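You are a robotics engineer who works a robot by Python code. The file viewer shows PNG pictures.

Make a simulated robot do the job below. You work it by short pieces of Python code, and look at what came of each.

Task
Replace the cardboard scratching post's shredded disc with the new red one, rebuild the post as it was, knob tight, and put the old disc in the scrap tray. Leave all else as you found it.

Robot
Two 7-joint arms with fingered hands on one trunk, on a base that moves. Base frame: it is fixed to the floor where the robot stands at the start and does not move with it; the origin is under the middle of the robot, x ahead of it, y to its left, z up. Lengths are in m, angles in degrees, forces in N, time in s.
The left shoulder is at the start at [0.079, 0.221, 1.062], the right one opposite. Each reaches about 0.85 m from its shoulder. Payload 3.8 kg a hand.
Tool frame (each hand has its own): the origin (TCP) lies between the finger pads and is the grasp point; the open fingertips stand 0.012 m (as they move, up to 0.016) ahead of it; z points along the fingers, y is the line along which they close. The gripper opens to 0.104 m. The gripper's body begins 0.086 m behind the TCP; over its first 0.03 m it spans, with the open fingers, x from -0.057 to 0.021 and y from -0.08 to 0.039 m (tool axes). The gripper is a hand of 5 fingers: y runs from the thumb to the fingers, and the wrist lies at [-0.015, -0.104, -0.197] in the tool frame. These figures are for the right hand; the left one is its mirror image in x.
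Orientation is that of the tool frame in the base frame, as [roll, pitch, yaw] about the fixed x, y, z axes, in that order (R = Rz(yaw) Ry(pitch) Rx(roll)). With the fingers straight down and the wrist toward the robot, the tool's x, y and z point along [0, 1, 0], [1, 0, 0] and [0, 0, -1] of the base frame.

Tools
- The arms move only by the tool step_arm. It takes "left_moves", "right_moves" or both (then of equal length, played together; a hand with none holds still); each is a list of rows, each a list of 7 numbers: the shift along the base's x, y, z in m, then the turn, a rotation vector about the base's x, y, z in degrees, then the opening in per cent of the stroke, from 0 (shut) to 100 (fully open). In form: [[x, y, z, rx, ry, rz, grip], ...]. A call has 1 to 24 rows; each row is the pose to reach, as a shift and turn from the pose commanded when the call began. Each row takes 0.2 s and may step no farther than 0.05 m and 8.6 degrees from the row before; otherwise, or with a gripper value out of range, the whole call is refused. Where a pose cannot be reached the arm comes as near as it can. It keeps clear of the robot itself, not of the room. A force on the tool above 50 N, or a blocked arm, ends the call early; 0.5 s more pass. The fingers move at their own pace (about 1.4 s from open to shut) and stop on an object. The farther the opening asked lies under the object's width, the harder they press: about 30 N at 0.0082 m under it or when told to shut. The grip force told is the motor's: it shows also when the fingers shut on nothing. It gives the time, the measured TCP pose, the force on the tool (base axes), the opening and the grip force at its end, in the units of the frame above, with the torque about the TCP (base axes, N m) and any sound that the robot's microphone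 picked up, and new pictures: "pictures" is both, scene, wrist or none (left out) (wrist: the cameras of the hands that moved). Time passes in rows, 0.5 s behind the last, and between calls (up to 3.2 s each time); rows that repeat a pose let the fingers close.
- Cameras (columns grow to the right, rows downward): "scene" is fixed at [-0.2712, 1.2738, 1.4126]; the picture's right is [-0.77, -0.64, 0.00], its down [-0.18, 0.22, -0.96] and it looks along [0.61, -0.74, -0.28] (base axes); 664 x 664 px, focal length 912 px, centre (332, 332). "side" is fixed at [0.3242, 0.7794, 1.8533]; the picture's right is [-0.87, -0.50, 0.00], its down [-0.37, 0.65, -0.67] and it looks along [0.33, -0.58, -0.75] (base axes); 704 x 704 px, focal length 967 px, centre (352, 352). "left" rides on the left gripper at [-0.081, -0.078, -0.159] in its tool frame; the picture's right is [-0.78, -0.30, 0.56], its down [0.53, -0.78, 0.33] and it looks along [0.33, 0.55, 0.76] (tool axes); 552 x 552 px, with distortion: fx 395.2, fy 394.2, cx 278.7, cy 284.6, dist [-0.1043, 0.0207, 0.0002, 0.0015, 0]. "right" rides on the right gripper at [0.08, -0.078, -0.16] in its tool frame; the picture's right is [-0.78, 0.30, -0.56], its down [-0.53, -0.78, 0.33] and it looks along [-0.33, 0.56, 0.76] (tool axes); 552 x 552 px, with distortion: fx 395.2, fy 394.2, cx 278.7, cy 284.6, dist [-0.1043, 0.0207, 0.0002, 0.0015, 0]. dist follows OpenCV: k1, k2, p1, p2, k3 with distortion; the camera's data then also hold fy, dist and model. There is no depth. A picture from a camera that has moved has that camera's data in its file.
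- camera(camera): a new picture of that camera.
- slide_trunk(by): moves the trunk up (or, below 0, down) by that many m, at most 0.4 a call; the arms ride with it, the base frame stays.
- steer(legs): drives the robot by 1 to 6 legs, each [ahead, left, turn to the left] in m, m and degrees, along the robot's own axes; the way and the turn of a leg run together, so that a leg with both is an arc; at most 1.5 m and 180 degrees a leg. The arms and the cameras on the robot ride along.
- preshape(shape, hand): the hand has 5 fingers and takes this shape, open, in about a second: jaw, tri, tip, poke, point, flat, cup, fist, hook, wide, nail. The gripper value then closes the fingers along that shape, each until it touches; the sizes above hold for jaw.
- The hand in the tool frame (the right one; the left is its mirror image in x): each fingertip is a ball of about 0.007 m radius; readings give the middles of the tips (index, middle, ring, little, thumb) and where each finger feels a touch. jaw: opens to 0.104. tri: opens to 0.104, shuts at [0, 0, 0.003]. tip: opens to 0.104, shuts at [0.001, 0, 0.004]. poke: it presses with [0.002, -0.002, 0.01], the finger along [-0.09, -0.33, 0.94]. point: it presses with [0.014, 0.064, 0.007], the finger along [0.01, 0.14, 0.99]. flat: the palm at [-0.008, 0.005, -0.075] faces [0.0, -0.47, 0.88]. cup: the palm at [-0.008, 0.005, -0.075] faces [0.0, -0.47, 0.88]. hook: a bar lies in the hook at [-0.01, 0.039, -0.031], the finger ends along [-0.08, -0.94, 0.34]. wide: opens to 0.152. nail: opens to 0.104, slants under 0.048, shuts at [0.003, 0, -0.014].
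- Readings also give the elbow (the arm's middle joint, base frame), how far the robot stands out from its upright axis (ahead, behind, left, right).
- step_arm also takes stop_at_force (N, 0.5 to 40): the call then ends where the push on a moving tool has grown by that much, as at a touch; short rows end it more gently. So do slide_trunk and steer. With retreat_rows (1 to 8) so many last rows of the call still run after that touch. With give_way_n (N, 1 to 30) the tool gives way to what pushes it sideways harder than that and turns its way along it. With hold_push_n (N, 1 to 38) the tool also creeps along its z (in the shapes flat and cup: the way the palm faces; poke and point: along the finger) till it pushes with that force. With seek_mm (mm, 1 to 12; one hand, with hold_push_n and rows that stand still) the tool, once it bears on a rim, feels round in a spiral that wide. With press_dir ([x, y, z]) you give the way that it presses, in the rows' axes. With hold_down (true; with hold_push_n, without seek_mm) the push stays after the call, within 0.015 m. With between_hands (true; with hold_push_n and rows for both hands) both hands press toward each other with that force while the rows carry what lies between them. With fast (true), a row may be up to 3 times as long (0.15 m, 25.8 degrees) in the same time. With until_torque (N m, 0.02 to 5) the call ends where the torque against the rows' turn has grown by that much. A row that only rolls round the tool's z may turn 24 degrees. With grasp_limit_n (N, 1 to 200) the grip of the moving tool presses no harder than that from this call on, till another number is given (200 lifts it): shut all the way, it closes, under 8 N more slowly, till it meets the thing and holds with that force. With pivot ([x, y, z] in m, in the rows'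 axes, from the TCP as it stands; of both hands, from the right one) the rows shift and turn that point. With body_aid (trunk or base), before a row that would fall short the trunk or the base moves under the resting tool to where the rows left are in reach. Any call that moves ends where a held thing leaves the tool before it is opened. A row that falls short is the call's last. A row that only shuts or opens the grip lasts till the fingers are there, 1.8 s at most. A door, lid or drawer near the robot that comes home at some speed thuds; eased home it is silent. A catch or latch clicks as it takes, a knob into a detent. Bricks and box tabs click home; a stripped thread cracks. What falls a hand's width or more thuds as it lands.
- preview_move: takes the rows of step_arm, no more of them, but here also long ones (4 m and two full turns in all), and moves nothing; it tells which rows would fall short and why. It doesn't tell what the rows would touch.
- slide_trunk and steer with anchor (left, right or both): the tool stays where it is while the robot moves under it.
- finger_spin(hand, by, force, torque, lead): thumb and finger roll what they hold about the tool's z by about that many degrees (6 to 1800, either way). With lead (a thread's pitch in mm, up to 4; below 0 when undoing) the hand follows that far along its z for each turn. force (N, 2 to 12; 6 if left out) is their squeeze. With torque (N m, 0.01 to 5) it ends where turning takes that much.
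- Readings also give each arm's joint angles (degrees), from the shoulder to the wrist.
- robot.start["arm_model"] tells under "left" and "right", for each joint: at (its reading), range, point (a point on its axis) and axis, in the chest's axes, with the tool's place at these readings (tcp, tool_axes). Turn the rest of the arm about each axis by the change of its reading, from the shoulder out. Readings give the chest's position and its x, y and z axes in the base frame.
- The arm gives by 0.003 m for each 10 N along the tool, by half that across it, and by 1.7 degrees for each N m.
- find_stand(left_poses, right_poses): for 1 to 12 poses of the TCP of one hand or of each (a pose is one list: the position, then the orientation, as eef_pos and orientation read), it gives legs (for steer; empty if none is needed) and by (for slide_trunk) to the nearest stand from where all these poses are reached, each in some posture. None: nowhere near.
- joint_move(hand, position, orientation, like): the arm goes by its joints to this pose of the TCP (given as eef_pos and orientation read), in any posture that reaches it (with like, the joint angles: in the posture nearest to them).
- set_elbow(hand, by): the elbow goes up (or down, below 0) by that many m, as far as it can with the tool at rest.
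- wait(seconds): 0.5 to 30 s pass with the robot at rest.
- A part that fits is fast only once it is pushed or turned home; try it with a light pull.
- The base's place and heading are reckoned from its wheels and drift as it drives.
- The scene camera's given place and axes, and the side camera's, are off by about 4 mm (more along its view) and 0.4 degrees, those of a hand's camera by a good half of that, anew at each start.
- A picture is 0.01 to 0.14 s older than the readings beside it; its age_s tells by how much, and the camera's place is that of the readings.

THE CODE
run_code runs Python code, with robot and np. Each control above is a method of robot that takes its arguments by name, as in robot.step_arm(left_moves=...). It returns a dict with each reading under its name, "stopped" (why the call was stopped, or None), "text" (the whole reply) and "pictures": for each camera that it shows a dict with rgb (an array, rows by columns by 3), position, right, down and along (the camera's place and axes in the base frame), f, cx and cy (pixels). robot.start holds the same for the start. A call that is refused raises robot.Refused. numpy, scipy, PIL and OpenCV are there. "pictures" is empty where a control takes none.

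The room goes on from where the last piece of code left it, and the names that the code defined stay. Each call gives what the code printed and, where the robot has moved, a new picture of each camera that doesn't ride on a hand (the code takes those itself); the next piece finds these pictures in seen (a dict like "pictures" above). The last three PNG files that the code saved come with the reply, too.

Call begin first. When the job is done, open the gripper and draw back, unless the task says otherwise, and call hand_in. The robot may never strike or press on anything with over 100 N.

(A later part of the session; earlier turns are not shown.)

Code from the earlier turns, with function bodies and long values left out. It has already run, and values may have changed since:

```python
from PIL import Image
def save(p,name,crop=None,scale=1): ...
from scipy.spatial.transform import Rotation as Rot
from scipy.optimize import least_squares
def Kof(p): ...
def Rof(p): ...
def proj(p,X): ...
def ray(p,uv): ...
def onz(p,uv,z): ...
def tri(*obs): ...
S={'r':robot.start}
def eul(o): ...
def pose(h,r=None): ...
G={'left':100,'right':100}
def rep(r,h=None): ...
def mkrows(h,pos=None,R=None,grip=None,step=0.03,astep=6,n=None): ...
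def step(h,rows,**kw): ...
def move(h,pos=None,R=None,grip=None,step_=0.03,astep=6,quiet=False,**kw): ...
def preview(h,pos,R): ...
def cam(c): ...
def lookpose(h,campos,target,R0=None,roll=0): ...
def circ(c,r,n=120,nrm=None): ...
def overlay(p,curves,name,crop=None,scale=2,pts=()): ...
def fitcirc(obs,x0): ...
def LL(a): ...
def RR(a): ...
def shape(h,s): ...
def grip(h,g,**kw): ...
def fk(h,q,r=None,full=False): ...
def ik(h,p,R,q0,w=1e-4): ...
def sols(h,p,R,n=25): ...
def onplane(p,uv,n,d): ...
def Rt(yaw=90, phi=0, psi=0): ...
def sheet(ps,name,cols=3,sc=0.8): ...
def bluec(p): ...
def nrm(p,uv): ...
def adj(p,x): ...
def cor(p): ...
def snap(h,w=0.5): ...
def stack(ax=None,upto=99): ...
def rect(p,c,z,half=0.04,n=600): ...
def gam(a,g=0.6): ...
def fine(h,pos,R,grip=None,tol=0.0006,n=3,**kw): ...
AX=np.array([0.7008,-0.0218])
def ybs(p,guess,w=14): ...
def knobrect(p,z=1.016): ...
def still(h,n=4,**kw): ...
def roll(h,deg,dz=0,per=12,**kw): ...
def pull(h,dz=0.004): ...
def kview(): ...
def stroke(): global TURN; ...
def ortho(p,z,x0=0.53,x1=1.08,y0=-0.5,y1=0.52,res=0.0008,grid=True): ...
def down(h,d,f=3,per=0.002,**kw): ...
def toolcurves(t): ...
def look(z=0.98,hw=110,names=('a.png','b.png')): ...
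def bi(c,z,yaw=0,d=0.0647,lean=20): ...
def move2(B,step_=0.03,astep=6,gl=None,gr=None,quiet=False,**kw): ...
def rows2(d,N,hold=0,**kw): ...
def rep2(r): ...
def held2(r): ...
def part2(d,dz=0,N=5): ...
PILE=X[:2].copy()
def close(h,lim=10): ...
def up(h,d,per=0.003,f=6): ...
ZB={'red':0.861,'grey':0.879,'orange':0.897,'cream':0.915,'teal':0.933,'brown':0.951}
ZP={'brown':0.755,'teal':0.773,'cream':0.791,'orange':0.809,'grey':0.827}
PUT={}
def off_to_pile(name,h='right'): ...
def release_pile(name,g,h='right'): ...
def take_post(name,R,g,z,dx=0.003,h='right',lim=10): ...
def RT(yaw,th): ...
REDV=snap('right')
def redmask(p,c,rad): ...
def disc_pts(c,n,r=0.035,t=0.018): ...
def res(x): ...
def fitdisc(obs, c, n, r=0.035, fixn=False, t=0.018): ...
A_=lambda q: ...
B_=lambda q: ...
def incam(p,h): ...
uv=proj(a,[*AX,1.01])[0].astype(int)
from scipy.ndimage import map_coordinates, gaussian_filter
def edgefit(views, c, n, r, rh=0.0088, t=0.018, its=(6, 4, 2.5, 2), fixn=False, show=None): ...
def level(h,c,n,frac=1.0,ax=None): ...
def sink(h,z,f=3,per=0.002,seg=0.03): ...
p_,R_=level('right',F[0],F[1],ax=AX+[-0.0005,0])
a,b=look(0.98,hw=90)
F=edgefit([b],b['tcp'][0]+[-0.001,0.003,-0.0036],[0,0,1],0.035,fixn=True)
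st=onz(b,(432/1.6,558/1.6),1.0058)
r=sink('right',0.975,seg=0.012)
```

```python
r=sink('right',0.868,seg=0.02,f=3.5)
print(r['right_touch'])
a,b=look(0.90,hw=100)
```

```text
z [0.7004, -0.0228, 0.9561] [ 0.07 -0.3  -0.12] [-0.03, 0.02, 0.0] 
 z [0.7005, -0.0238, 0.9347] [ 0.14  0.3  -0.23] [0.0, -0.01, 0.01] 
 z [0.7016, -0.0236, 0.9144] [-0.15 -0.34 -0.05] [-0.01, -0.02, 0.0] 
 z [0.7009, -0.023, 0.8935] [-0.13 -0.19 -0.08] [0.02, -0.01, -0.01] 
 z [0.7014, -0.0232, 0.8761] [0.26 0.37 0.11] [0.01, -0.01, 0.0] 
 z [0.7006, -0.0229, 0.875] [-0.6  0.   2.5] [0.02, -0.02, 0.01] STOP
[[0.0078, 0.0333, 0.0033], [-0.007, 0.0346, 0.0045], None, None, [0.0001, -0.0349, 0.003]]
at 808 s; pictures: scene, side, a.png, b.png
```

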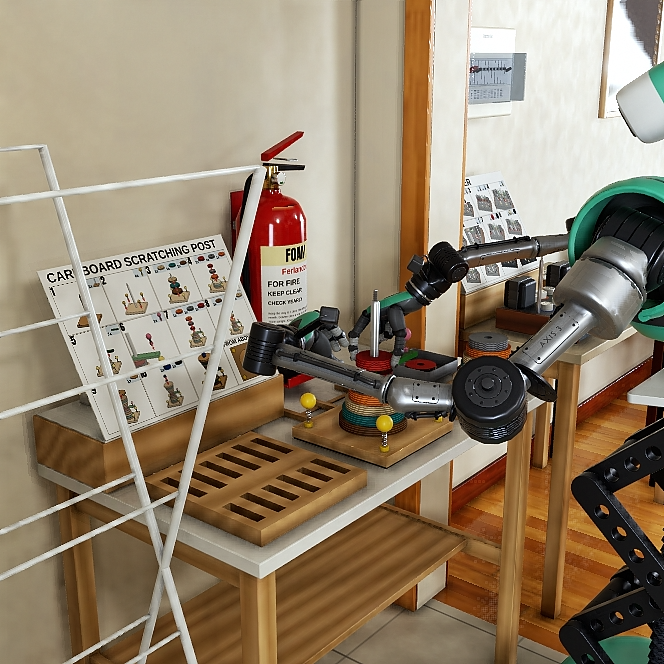

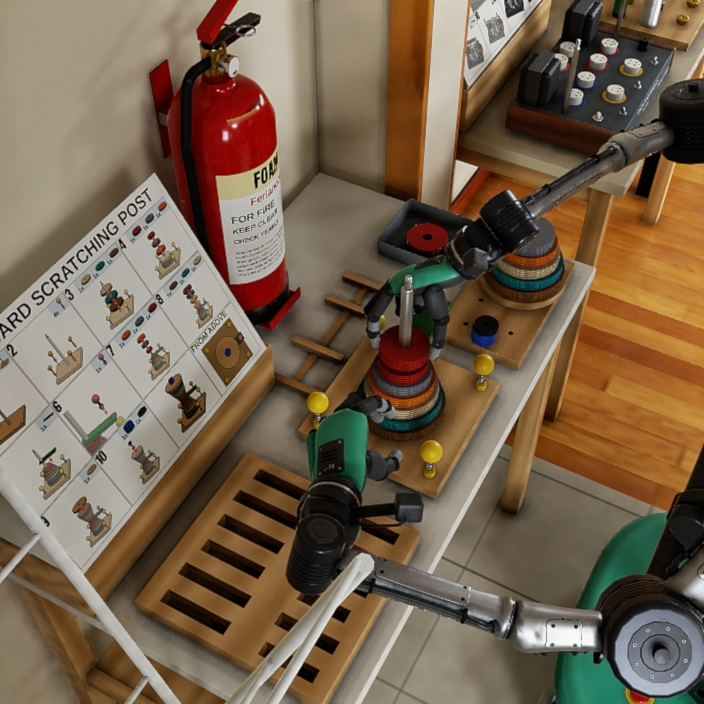

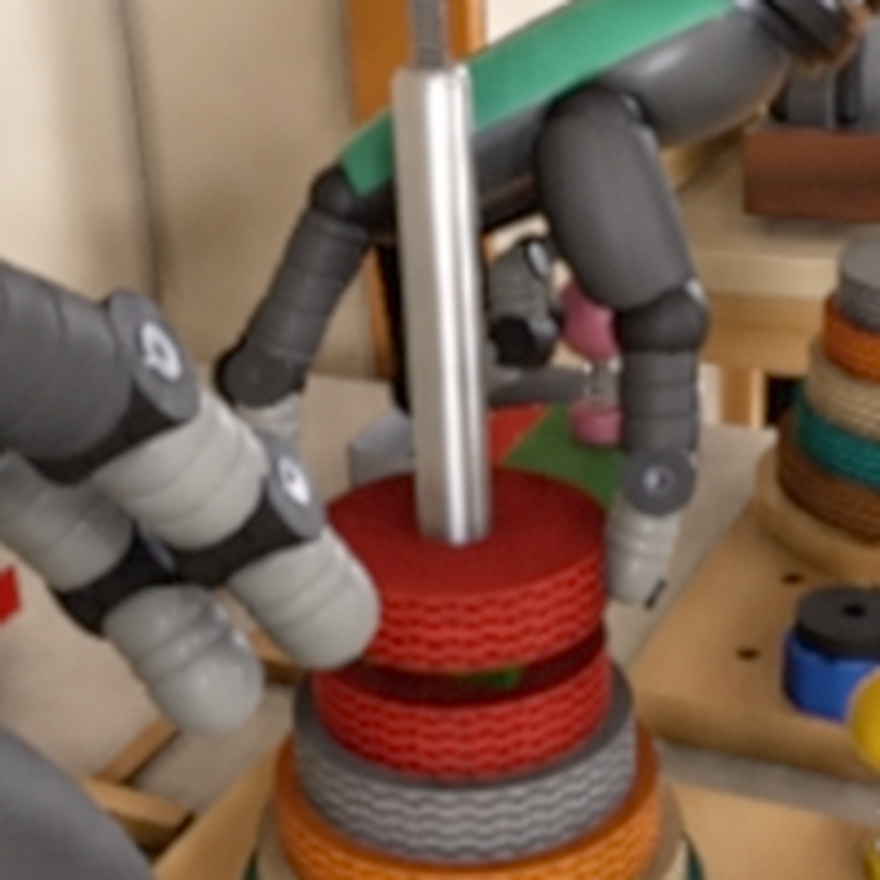

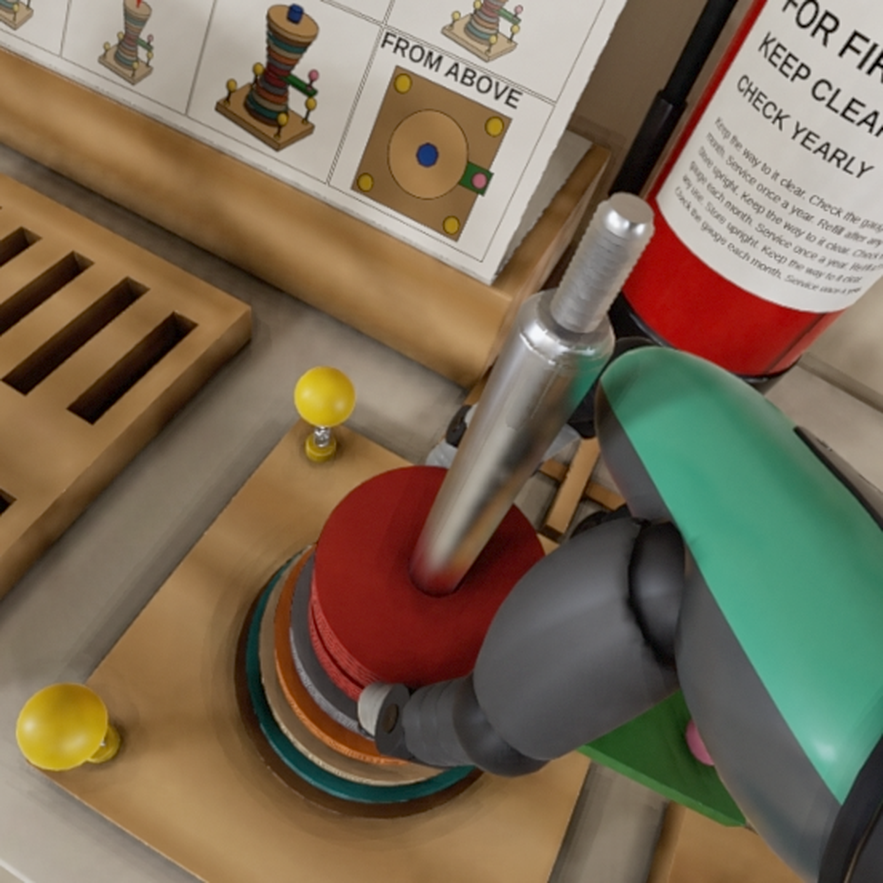

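```python
AX2=np.array([0.7003,-0.0207])
RAD={'grey':0.041,'orange':0.047,'cream':0.053,'teal':0.059,'brown':0.065}
def leave_post(g):
    h='right';step(h,[[0,0,0,0,0,0,g]]);p,R=pose(h)
    r=move(h,[p[0],p[1],1.04],R,step_=0.005,quiet=True,stop_at_force=4)
    if r['stopped']: rep(r,h);raise Exception('stop on leaving')
def fetch(name,g,shp=None):
    h='right';p,R=PUT[name]
    move(h,[p[0],p[1]+0.08,1.04],R,quiet=True)
    if shp: shape(h,shp)
    move(h,p+[0,0,0.06],R,grip=g,quiet=True)
    fine(h,p+[0,0,0.03],R)
    v=snap(h);f=edgefit([v],np.r_[PILE,ZP[name]+0.009],[0,0,1],RAD[name],fixn=True,its=(8,5,3,2))
    c=onz(v,proj(v,f[0]+[0,0,0.009])[0],ZP[name]+0.018);print('pile disc',f[0],c,f[2:], 'tcp put',p)
    r=move(h,p+[0,0,0.0005],R,step_=0.003,quiet=True,stop_at_force=3);rep(r,h)
    if not r['stopped']: fine(h,p+[0,0,0.0005],R,tol=0.0008,n=2,stop_at_force=3)
    r=close(h,10);pg=pose(h);r=up(h,0.02,0.003)
    t=r['right_touch'];assert t[0] and t[1] and t[4] and not r['stopped']
    rel=pg[0]-np.r_[c[:2],ZP[name]+0.009]
    Y=Rot.from_euler('z',100-R.as_euler('xyz',degrees=True)[2],degrees=True);R2=Y*R;rel=Y.apply(rel)
    move(h,[p[0],p[1]+0.03,1.035+rel[2]],R,step_=0.025,quiet=True)
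    move(h,np.r_[AX2,1.035]+rel,R2,step_=0.025,quiet=True)
    fine(h,np.r_[AX2,1.024]+rel,R2)
    b=snap(h);a=snap('left',0)
    F=edgefit([b,a],pose(h)[0]-rel,[0,0,1],RAD[name],show='a.png');print('fit',F,'expected',pose(h)[0]-rel,S['r'].get('right_touch'))
    return F,rel
leave_post(84)
F,rel=fetch('grey',92)
```

```text
pile disc [ 0.6565 -0.3608  0.8351] [ 0.6561 -0.3608  0.845 ] (np.float64(0.04100281422582285), np.float64(0.008306476026293365), 119, np.float64(0.23489986066359456)) tcp put [ 0.657  -0.3612  0.8398]
right t 826.3 pos [0.658, -0.3605, 0.8406] ori [179.8, -25.1, 95.6] F [0.3, 1.1, 0.3] T [0.02, -0.01, 0.0] w 0.0971 ff 0.1 q [64.5, 71.1, -77.5, 110.0, 67.1, -32.7, 46.8] elb [0.3001, -0.6461, 1.0966]
closed [0.6566, -0.3614, 0.8413] 0.0797 10.3 [-0.12, 0.09, -0.08] [[0.0081, 0.0413, 0.0023], [-0.0086, 0.0428, 0.0037], None, None, [0.0005, -0.0395, 0.0026]] None
up [0.6579, -0.3604, 0.8618] [0.6, 0.5, -0.8] 0.0797 10.4 [[0.0082, 0.0413, 0.0015], [-0.0088, 0.0415, 0.0034], None, None, [0.0011, -0.0386, 0.0029]] None
fit (array([ 0.7023, -0.0233,  1.0206]), array([ 0.0072, -0.0228,  0.9997]), np.float64(0.04093286328193634), np.float64(0.008466628929719892), 203, np.float64(0.26239181325826333)) expected [ 0.7011 -0.0225  1.0231] [[0.0085, 0.0411, 0.0019], [-0.0096, 0.0417, 0.0032], None, None, [-0.0003, -0.0386, 0.0021]]
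at 840 s; pictures: scene, side, a.png
```

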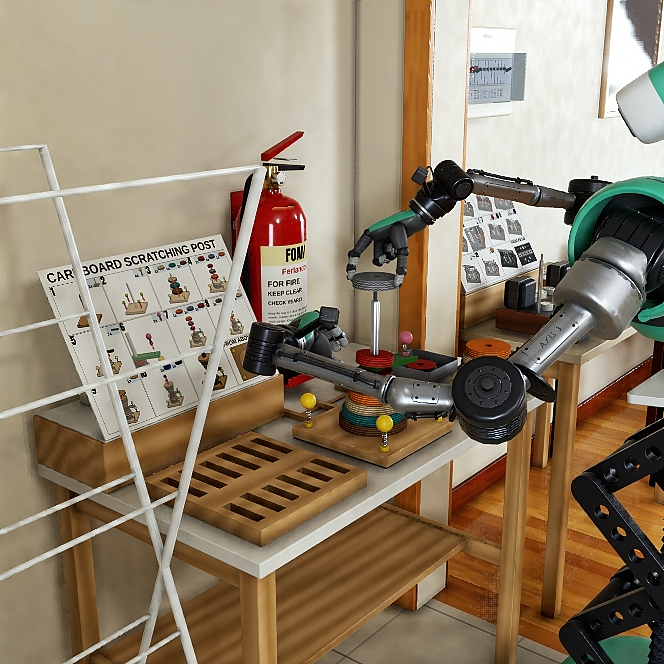

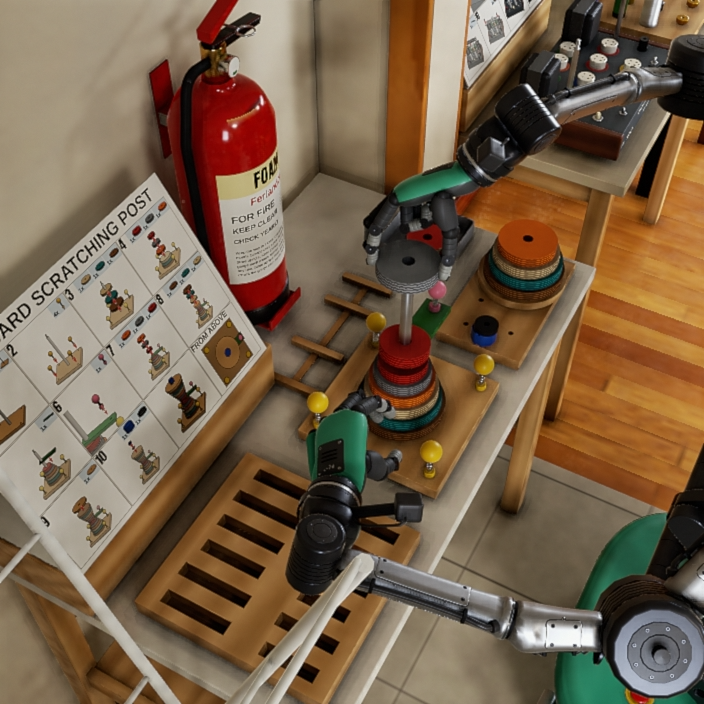

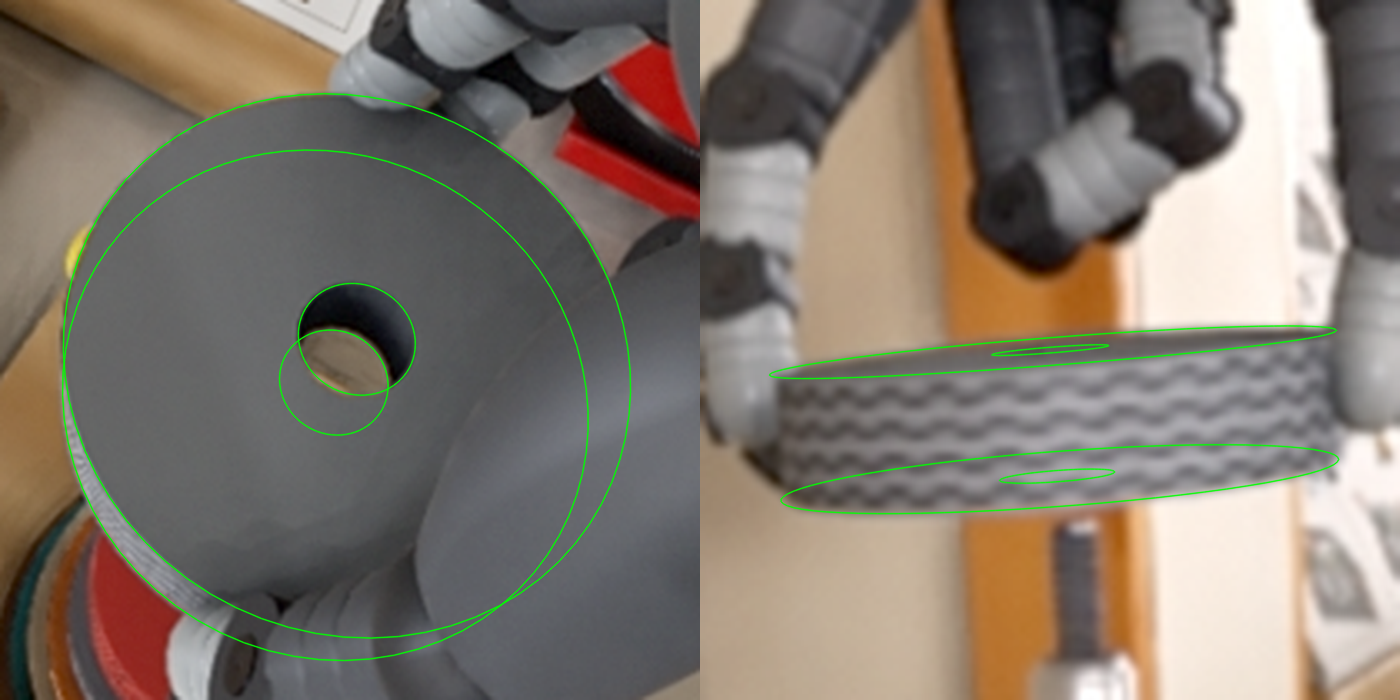

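```python
def thread(name,F,frac=0.7):
    h='right';p_,R_=level(h,F[0],F[1],frac,ax=AX2);dz=p_[2]-F[0][2]
    fine(h,p_,R_);zs=ZB[name]+0.009+dz
    for k in range(6):
        r=sink(h,zs-0.006,seg=0.02,f=3.5)
        z=pose(h)[0][2]
        if z<zs+0.004: print('seated',z,'expected',zs,r.get('right_touch'));return True
        r=still(h,5);F_=np.array(r['right_mean force']);print('held up at',z,F_)
        l=np.hypot(*F_[:2])
        if l<0.5: return False
        s_=F_[:2]/l*0.0013;step(h,[[s_[0],s_[1],0.0005,0,0,0,0]]*2)
    return False
ok=thread('grey',F);print(ok)
a,b=look(0.92,hw=100)
```

```text
z [0.6989, -0.0182, 1.0091] [-0.37  0.05  0.02] [0.01, 0.01, 0.01] 
 z [0.6998, -0.0208, 0.9892] [ 0.06 -0.64  0.01] [-0.04, 0.02, -0.02] 
 z [0.6993, -0.0204, 0.9706] [ 0.03 -2.01  0.49] [-0.02, 0.01, 0.01] 
 z [0.6994, -0.0201, 0.949] [-0.09 -0.28 -0.09] [-0.03, 0.0, 0.01] 
 z [0.6984, -0.0207, 0.9292] [ 0.06  0.11 -0.06] [0.01, 0.0, -0.01] 
 z [0.699, -0.0203, 0.9093] [ 0.25  0.3  -0.09] [0.01, 0.0, 0.02] 
 z [0.6987, -0.0202, 0.8946] [ 0.4 -0.8  1.3] [0.02, 0.02, 0.01] STOP
seated 0.8946 expected 0.8957598299761192 [[0.0076, 0.0411, 0.0014], [-0.0078, 0.042, 0.004], None, None, [0.0, -0.0394, 0.0026]]
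True
at 863 s; pictures: scene, side, a.png, b.png
```

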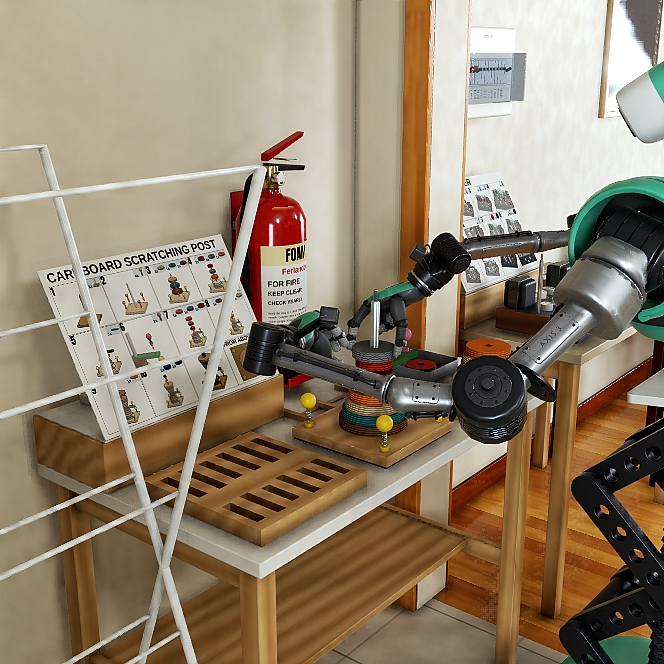

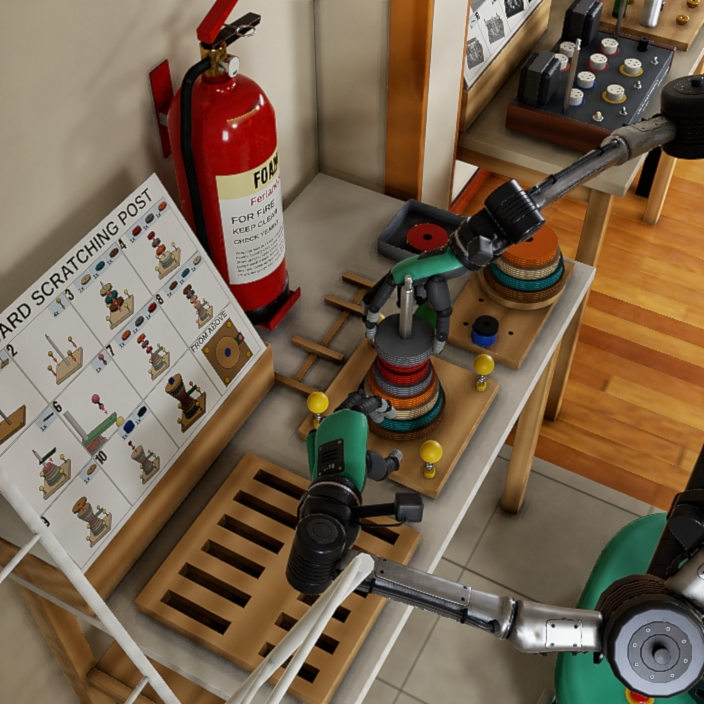

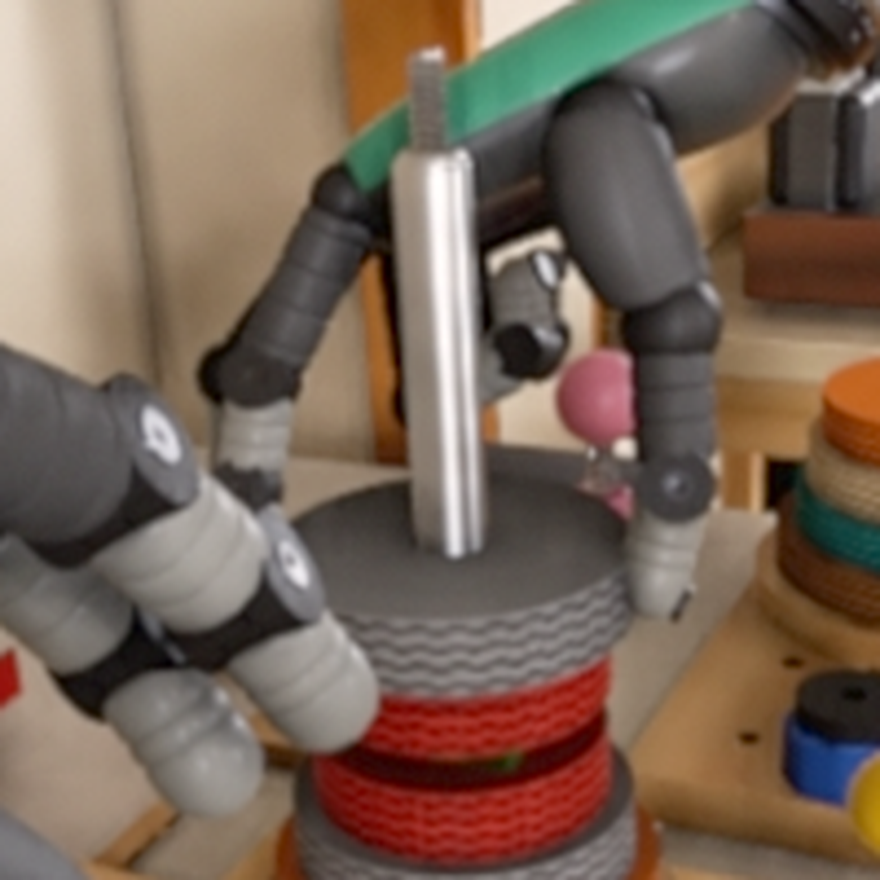

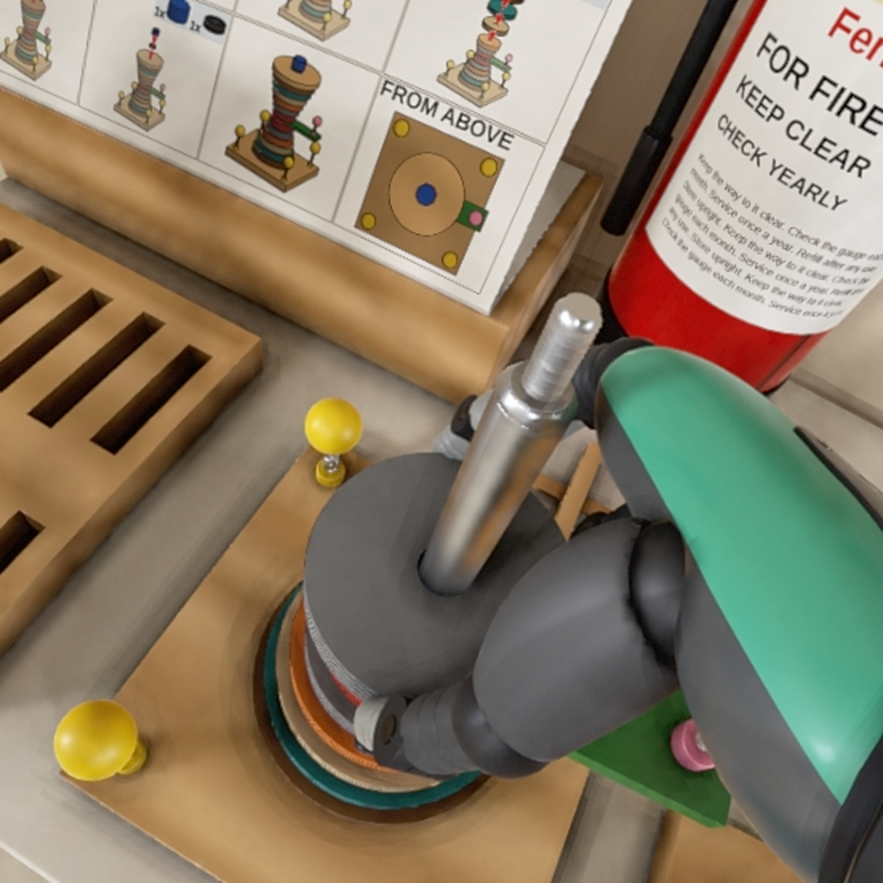

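```python
AX2=np.array([0.7005,-0.0212])
def good(F,rel):
    e=np.linalg.norm(F[0]-(pose('right')[0]-rel)); return e<0.005 and abs(F[1][2])>0.996
leave_post(92)
F,rel=fetch('orange',100)
if good(F,rel):
    ok=thread('orange',F);print(ok)
    a,b=look(0.93,hw=100,names=('b.png','c.png'))
```

```text
pile disc [ 0.6566 -0.3622  0.8169] [ 0.6562 -0.3622  0.827 ] (np.float64(0.04701814799941362), np.float64(0.00839610658070861), 137, np.float64(0.24723411830997036)) tcp put [ 0.6566 -0.3618  0.8214]
right t 881.0 pos [0.6587, -0.3637, 0.8214] ori [179.0, -24.4, 95.8] F [0.8, 0.4, -0.8] T [0.0, 0.0, 0.02] w 0.0979 ff 0.0 q [61.3, 70.2, -76.7, 108.5, 64.1, -30.6, 47.1] elb [0.2993, -0.6468, 1.0924]
closed [0.656, -0.3635, 0.8233] 0.0905 10.1 [0.06, 0.08, 1.05] [[0.0067, 0.0459, 0.0006], [-0.0083, 0.0463, 0.0041], None, None, [0.0008, -0.0471, -0.0013]] None
up [0.6576, -0.3635, 0.8416] [0.0, 0.5, 0.1] 0.0905 9.7 [[0.0074, 0.0459, 0.0003], [-0.0083, 0.0453, 0.0031], None, None, [0.0002, -0.047, -0.0009]] None
fit (array([ 0.7001, -0.0205,  1.0229]), array([ 0.0064, -0.0453,  0.999 ]), np.float64(0.04675831290143997), np.float64(0.008496997260526405), 205, np.float64(0.2580510867211191)) expected [ 0.7015 -0.0203  1.0237] [[0.0067, 0.0461, 0.0004], [-0.0077, 0.0459, 0.0053], None, None, [0.0001, -0.0472, -0.003]]
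 z [0.7013, -0.0214, 1.0094] [-0.09 -0.09  0.2 ] [-0.01, 0.0, 0.01] 
 z [0.7022, -0.0221, 0.99] [0.12 0.22 0.26] [0.01, -0.03, -0.02] 
 z [0.7005, -0.0233, 0.97] [-0.1   0.61  0.12] [0.02, -0.01, -0.03] 
 z [0.7016, -0.022, 0.9499] [-0.64  0.14 -0.2 ] [-0.01, -0.03, 0.0] 
 z [0.7011, -0.023, 0.9293] [ 0.25 -0.09 -0.1 ] [0.0, 0.03, -0.02] 
 z [0.7014, -0.0214, 0.9122] [-0.23  0.32  1.15] [0.0, -0.01, 0.0] 
 z [0.7013, -0.0218, 0.912] [0.2 0.9 1.7] [0.03, -0.03, 0.02] STOP
seated 0.912 expected 0.9120899728833219 [[0.007, 0.0456, -0.0003], [-0.0079, 0.0455, 0.0055], None, None, [0.0, -0.0469, -0.0009]]
True
at 916 s; pictures: scene, side, a.png, b.png, c.png
```

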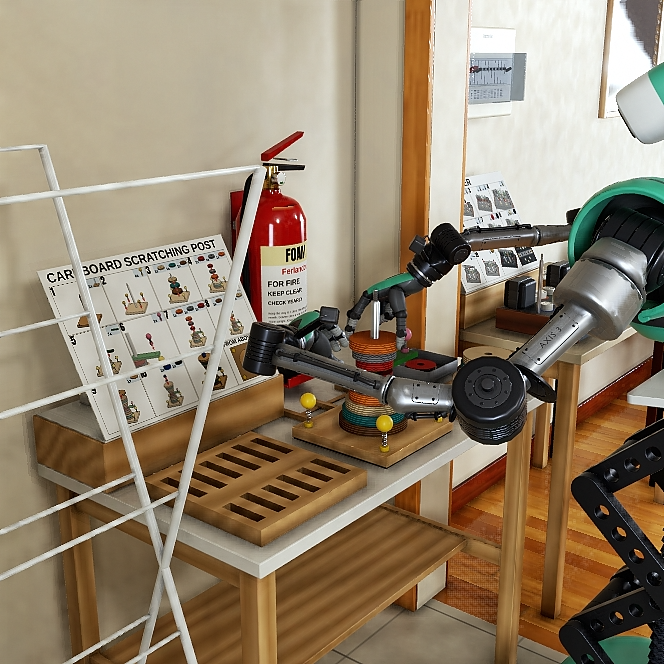

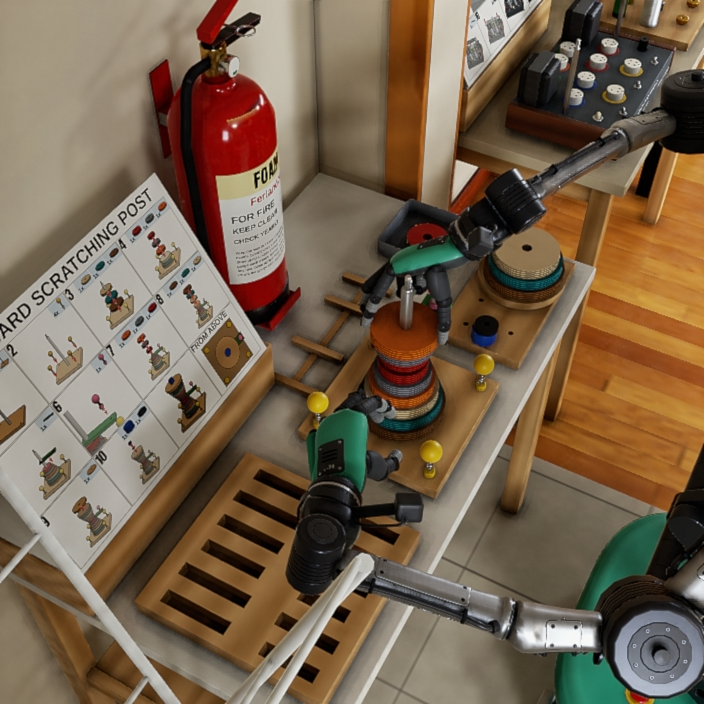

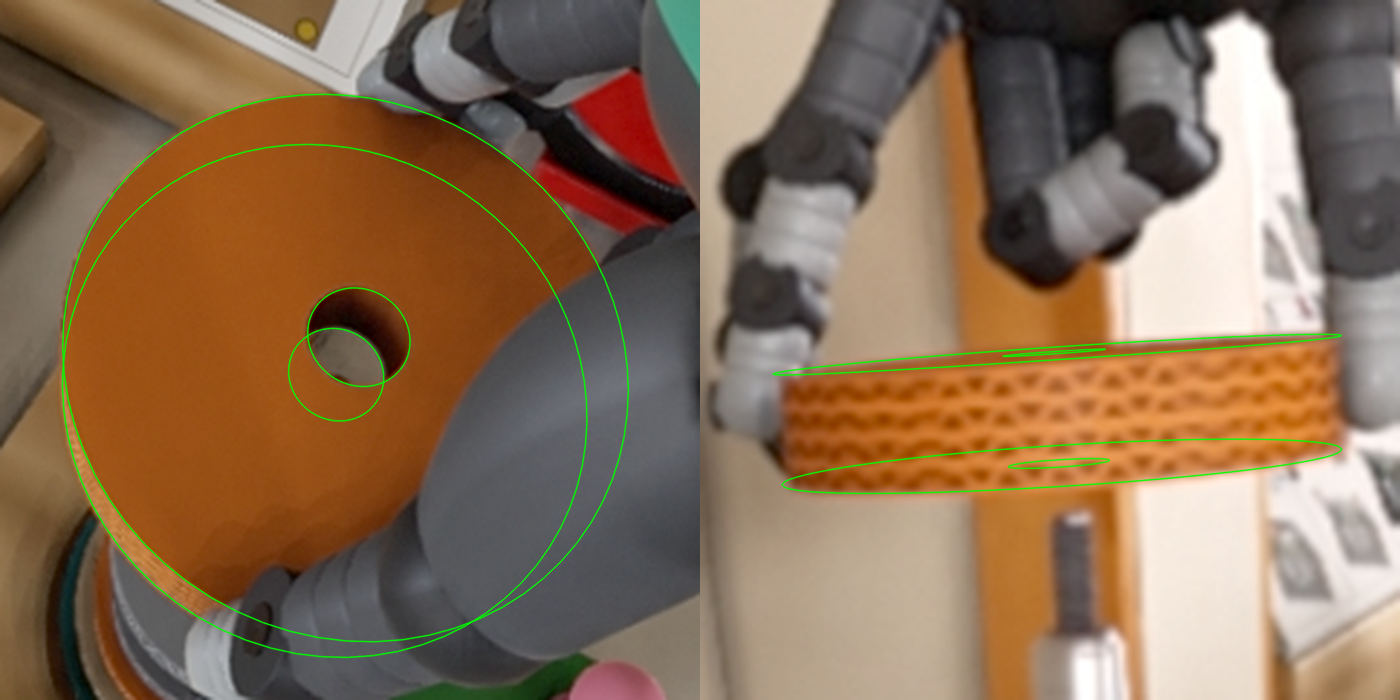

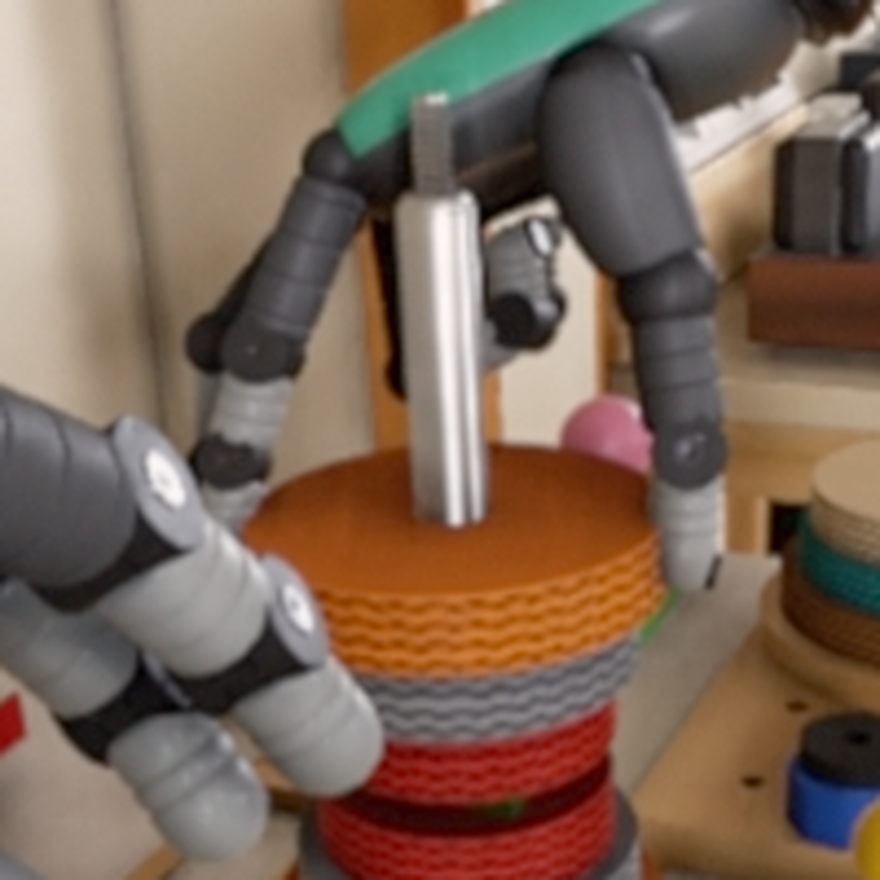

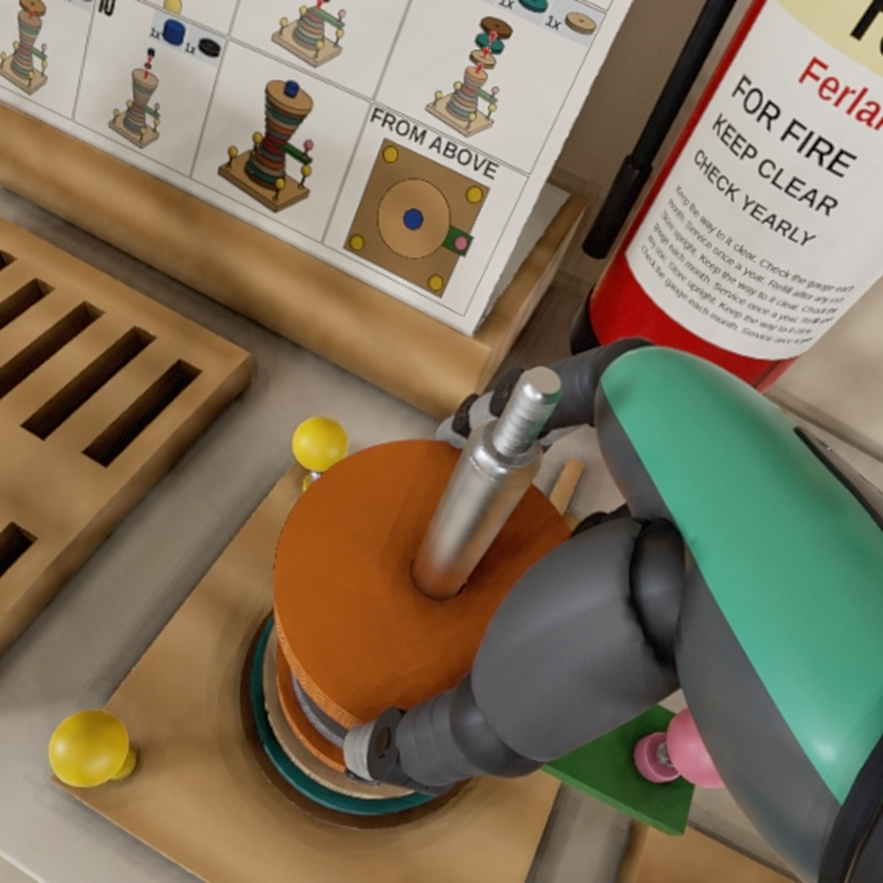

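```python
leave_post(100)
PUT['cream']=(PUT['cream'][0]+[0,0,-0.002],PUT['cream'][1])
F,rel=fetch('cream',81,'wide')
if good(F,rel):
    ok=thread('cream',F);print(ok)
    a,b=look(0.95,hw=110,names=('b.png','c.png'))
```

```text
pile disc [ 0.6535 -0.3613  0.7987] [ 0.653 -0.361  0.809] (np.float64(0.05299113502082139), np.float64(0.008276631605457892), 141, np.float64(0.23485090279906)) tcp put [ 0.6538 -0.3606  0.8056]
right t 937.5 pos [0.6517, -0.3611, 0.8056] ori [179.5, -11.8, 95.2] F [0.5, -0.1, -0.7] T [0.01, -0.03, 0.0] w 0.1239 ff 0.1 q [67.2, 67.1, -83.4, 112.7, 45.0, -42.4, 60.4] elb [0.3156, -0.6359, 1.0899]
closed [0.6542, -0.3601, 0.8066] 0.1002 10.1 [-0.78, 0.01, 1.86] [[0.0052, 0.0512, 0.0005], [-0.0094, 0.0512, 0.0049], None, None, [-0.0004, -0.0536, -0.0021]] None
up [0.654, -0.3591, 0.8251] [0.7, 0.6, 0.2] 0.1002 9.7 [[0.0058, 0.05, 0.0006], [-0.0088, 0.0505, 0.005], None, None, [-0.0004, -0.0552, -0.0017]] None
fit (array([ 0.6986, -0.0212,  1.0221]), array([-0.0033, -0.0013,  1.    ]), np.float64(0.053174969161995045), np.float64(0.008517167974879794), 215, np.float64(0.2890074730951466)) expected [ 0.6999 -0.0217  1.0236] [[0.0055, 0.0514, 0.0013], [-0.0106, 0.0514, 0.0057], None, None, [-0.001, -0.0537, -0.0005]]
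 z [0.7038, -0.0186, 1.0116] [ 0.25 -0.06 -0.17] [0.0, 0.01, -0.02] 
 z [0.7034, -0.0192, 0.9911] [-0.93 -0.29  0.27] [-0.01, 0.03, 0.03] 
 z [0.7033, -0.0188, 0.9711] [-1.64 -0.42  0.3 ] [-0.01, -0.01, -0.02] 
 z [0.7041, -0.0205, 0.9495] [ 0.16  0.27 -0.01] [0.0, 0.0, 0.01] 
 z [0.7032, -0.0196, 0.934] [-0.6 -0.1  1.3] [0.05, -0.04, -0.02] STOP
seated 0.934 expected 0.9321067983502752 [[0.0054, 0.0499, 0.0026], [-0.009, 0.0501, 0.0048], None, None, [0.0001, -0.0547, -0.0005]]
True
at 968 s; pictures: scene, side, a.png, b.png, c.png
```

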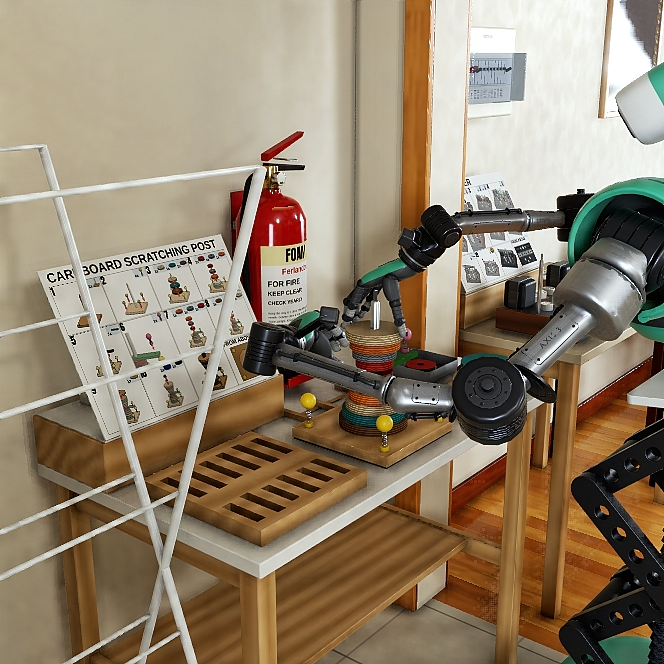

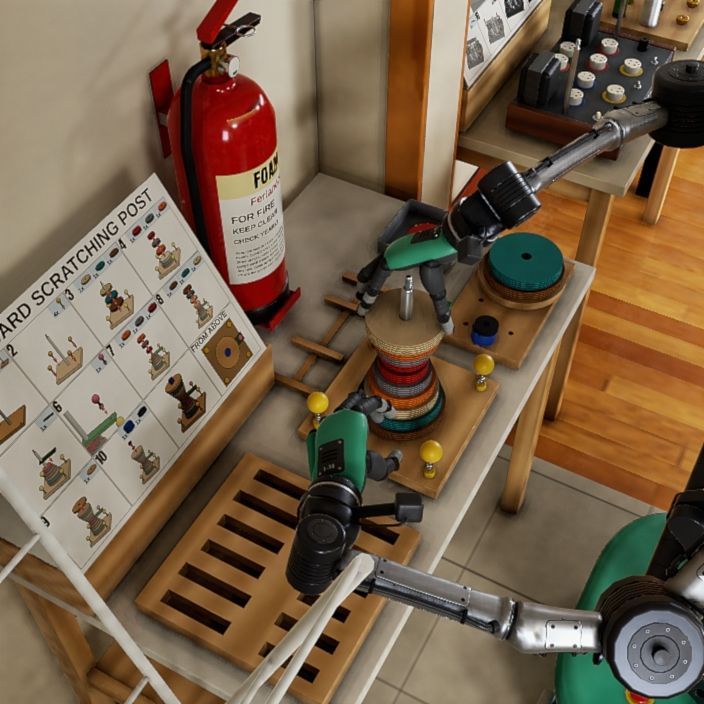

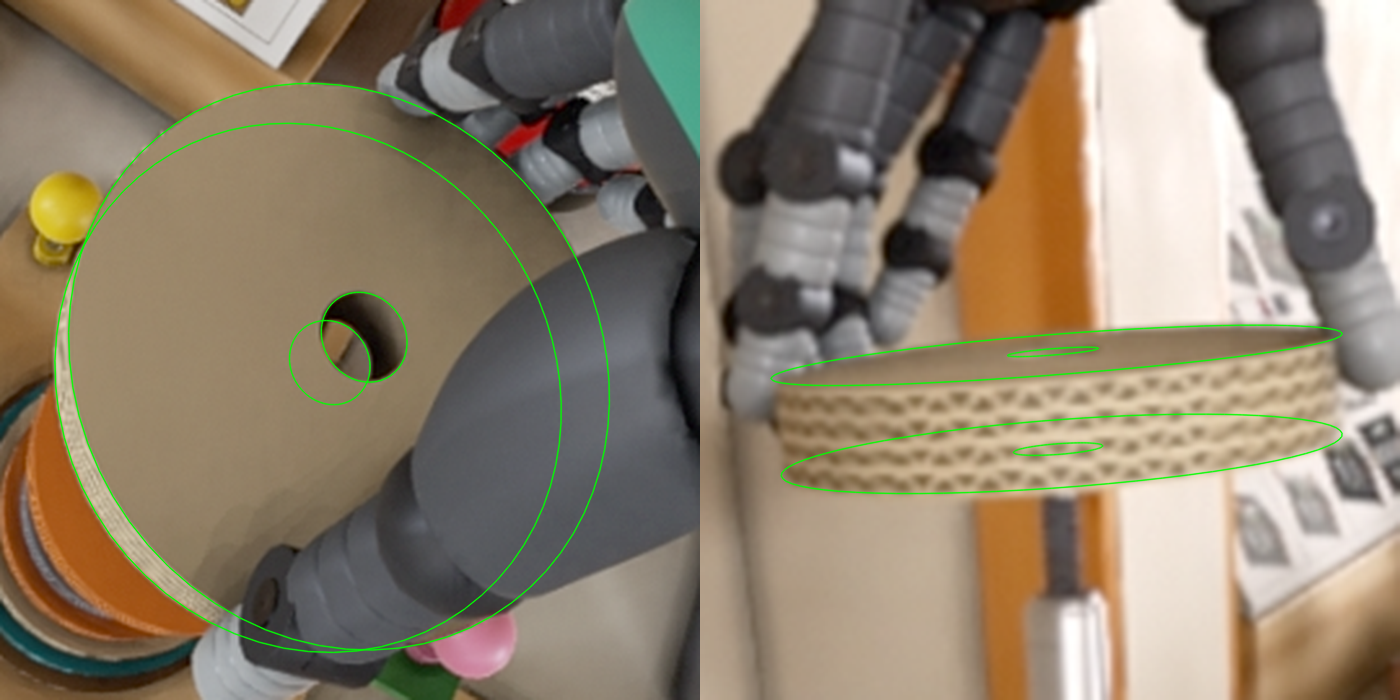

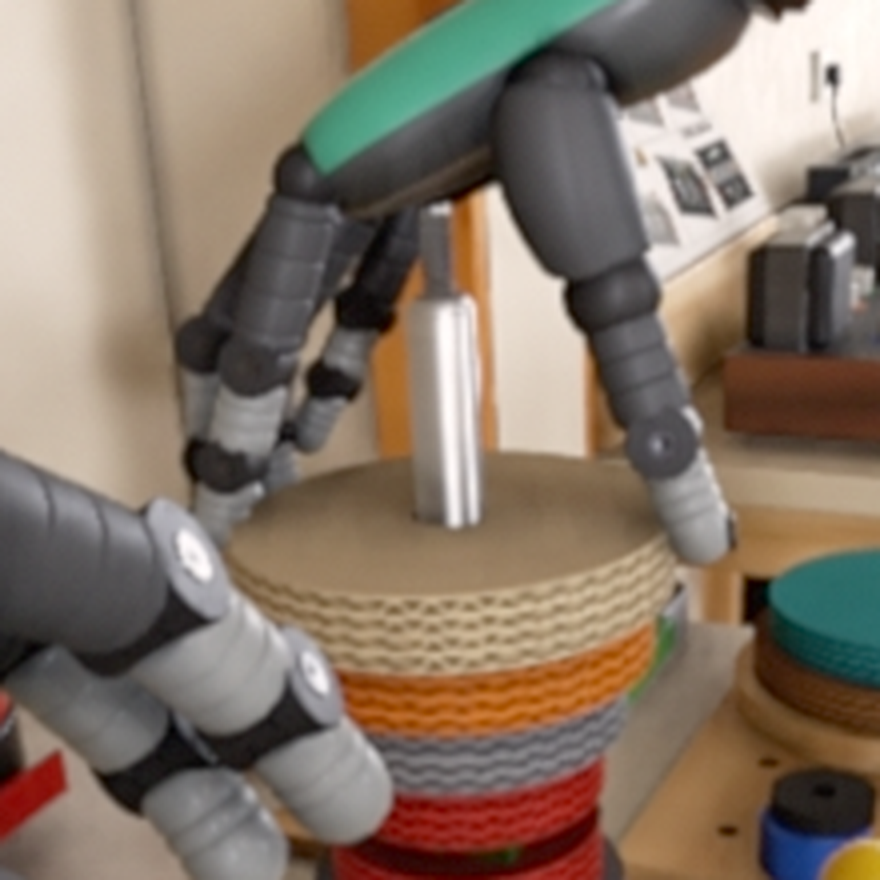

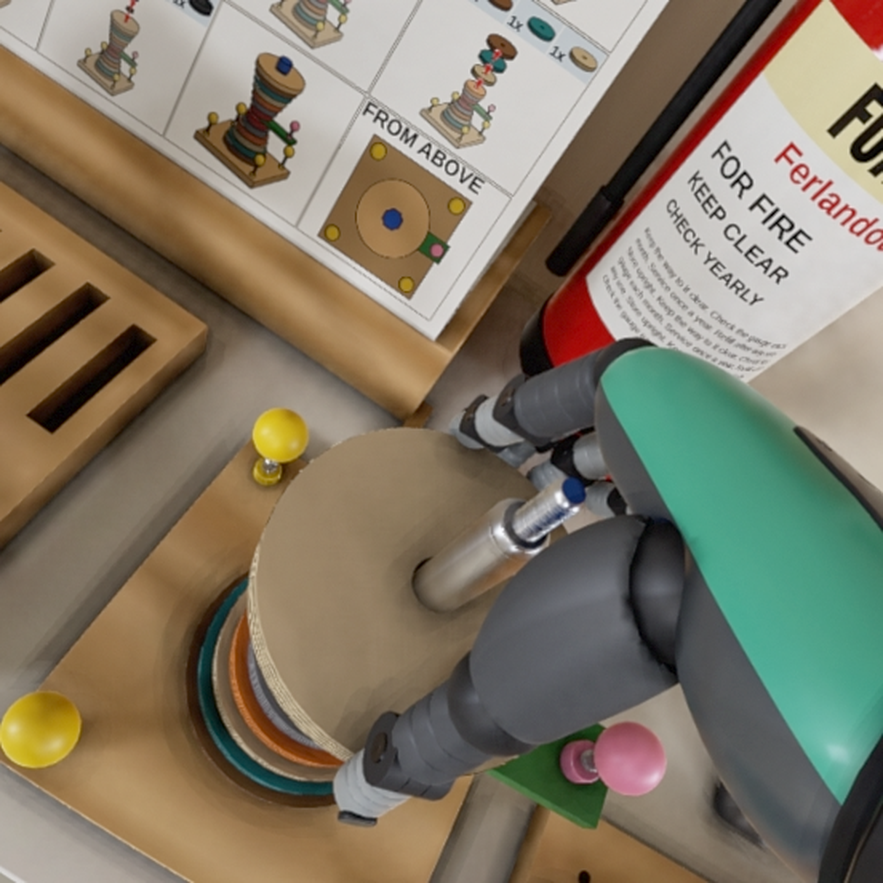

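```python
leave_post(81)
PUT['teal']=(PUT['teal'][0]+[0,0,-0.001],PUT['teal'][1])
F,rel=fetch('teal',88)
if good(F,rel):
    ok=thread('teal',F);print(ok)
    a,b=look(0.96,hw=110,names=('b.png','/tmp/c.bmp'))
```

```text
pile disc [ 0.6534 -0.3618  0.7804] [ 0.6527 -0.3612  0.791 ] (np.float64(0.05898049607202696), np.float64(0.00833898484495976), 140, np.float64(0.24181591054750087)) tcp put [ 0.6532 -0.3564  0.7826]
right t 984.2 pos [0.6537, -0.3578, 0.7838] ori [-179.8, -0.9, 95.4] F [0.9, -0.9, 1.5] T [-0.03, 0.01, 0.01] w 0.1336 ff 0.1 q [70.2, 61.0, -88.9, 111.9, 35.1, -52.3, 64.5] elb [0.3434, -0.6211, 1.0826]
closed [0.653, -0.3557, 0.7849] 0.1106 10.2 [-0.25, -0.03, 2.74] [[0.0053, 0.0574, -0.0068], [-0.0119, 0.0573, 0.0031], [-0.0266, 0.0536, 0.0002], None, [-0.0005, -0.0593, -0.0049]] None
up [0.6516, -0.3567, 0.8026] [-0.1, 0.6, -0.5] 0.1101 9.9 [[0.0055, 0.0566, -0.006], [-0.0116, 0.057, 0.0037], [-0.0262, 0.0536, -0.0001], None, [-0.0005, -0.06, -0.0036]] None
fit (array([ 0.6995, -0.0221,  1.0224]), array([ 0.0014, -0.0087,  1.    ]), np.float64(0.059002183808726745), np.float64(0.008503785954545895), 209, np.float64(0.25586658087452685)) expected [ 0.6994 -0.0217  1.0248] [[0.0061, 0.0565, -0.0062], [-0.0102, 0.0567, 0.003], [-0.0264, 0.054, -0.0003], None, [-0.0002, -0.0602, -0.0041]]
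 z [0.7011, -0.014, 1.0066] [-0.15  0.18 -0.3 ] [0.01, 0.0, 0.0] 
 z [0.7009, -0.0151, 0.9881] [ 0.2  -1.05  0.3 ] [0.02, -0.01, 0.03] 
 z [0.6998, -0.015, 0.9667] [ 0.04 -0.67  0.21] [0.02, 0.03, -0.01] 
 z [0.7004, -0.0152, 0.9481] [-0.36  0.   -0.21] [0.01, -0.01, -0.01] 
 z [0.7012, -0.0164, 0.9465] [-0.7 -1.2  1.5] [0.06, 0.04, 0.02] STOP
seated 0.9465 expected 0.9472553760361581 [[0.0063, 0.0563, -0.0058], [-0.0116, 0.0568, 0.0025], [-0.026, 0.0539, -0.0002], None, [-0.0003, -0.0604, -0.0036]]
True
at 1012 s; pictures: scene, side, a.png, b.png
```

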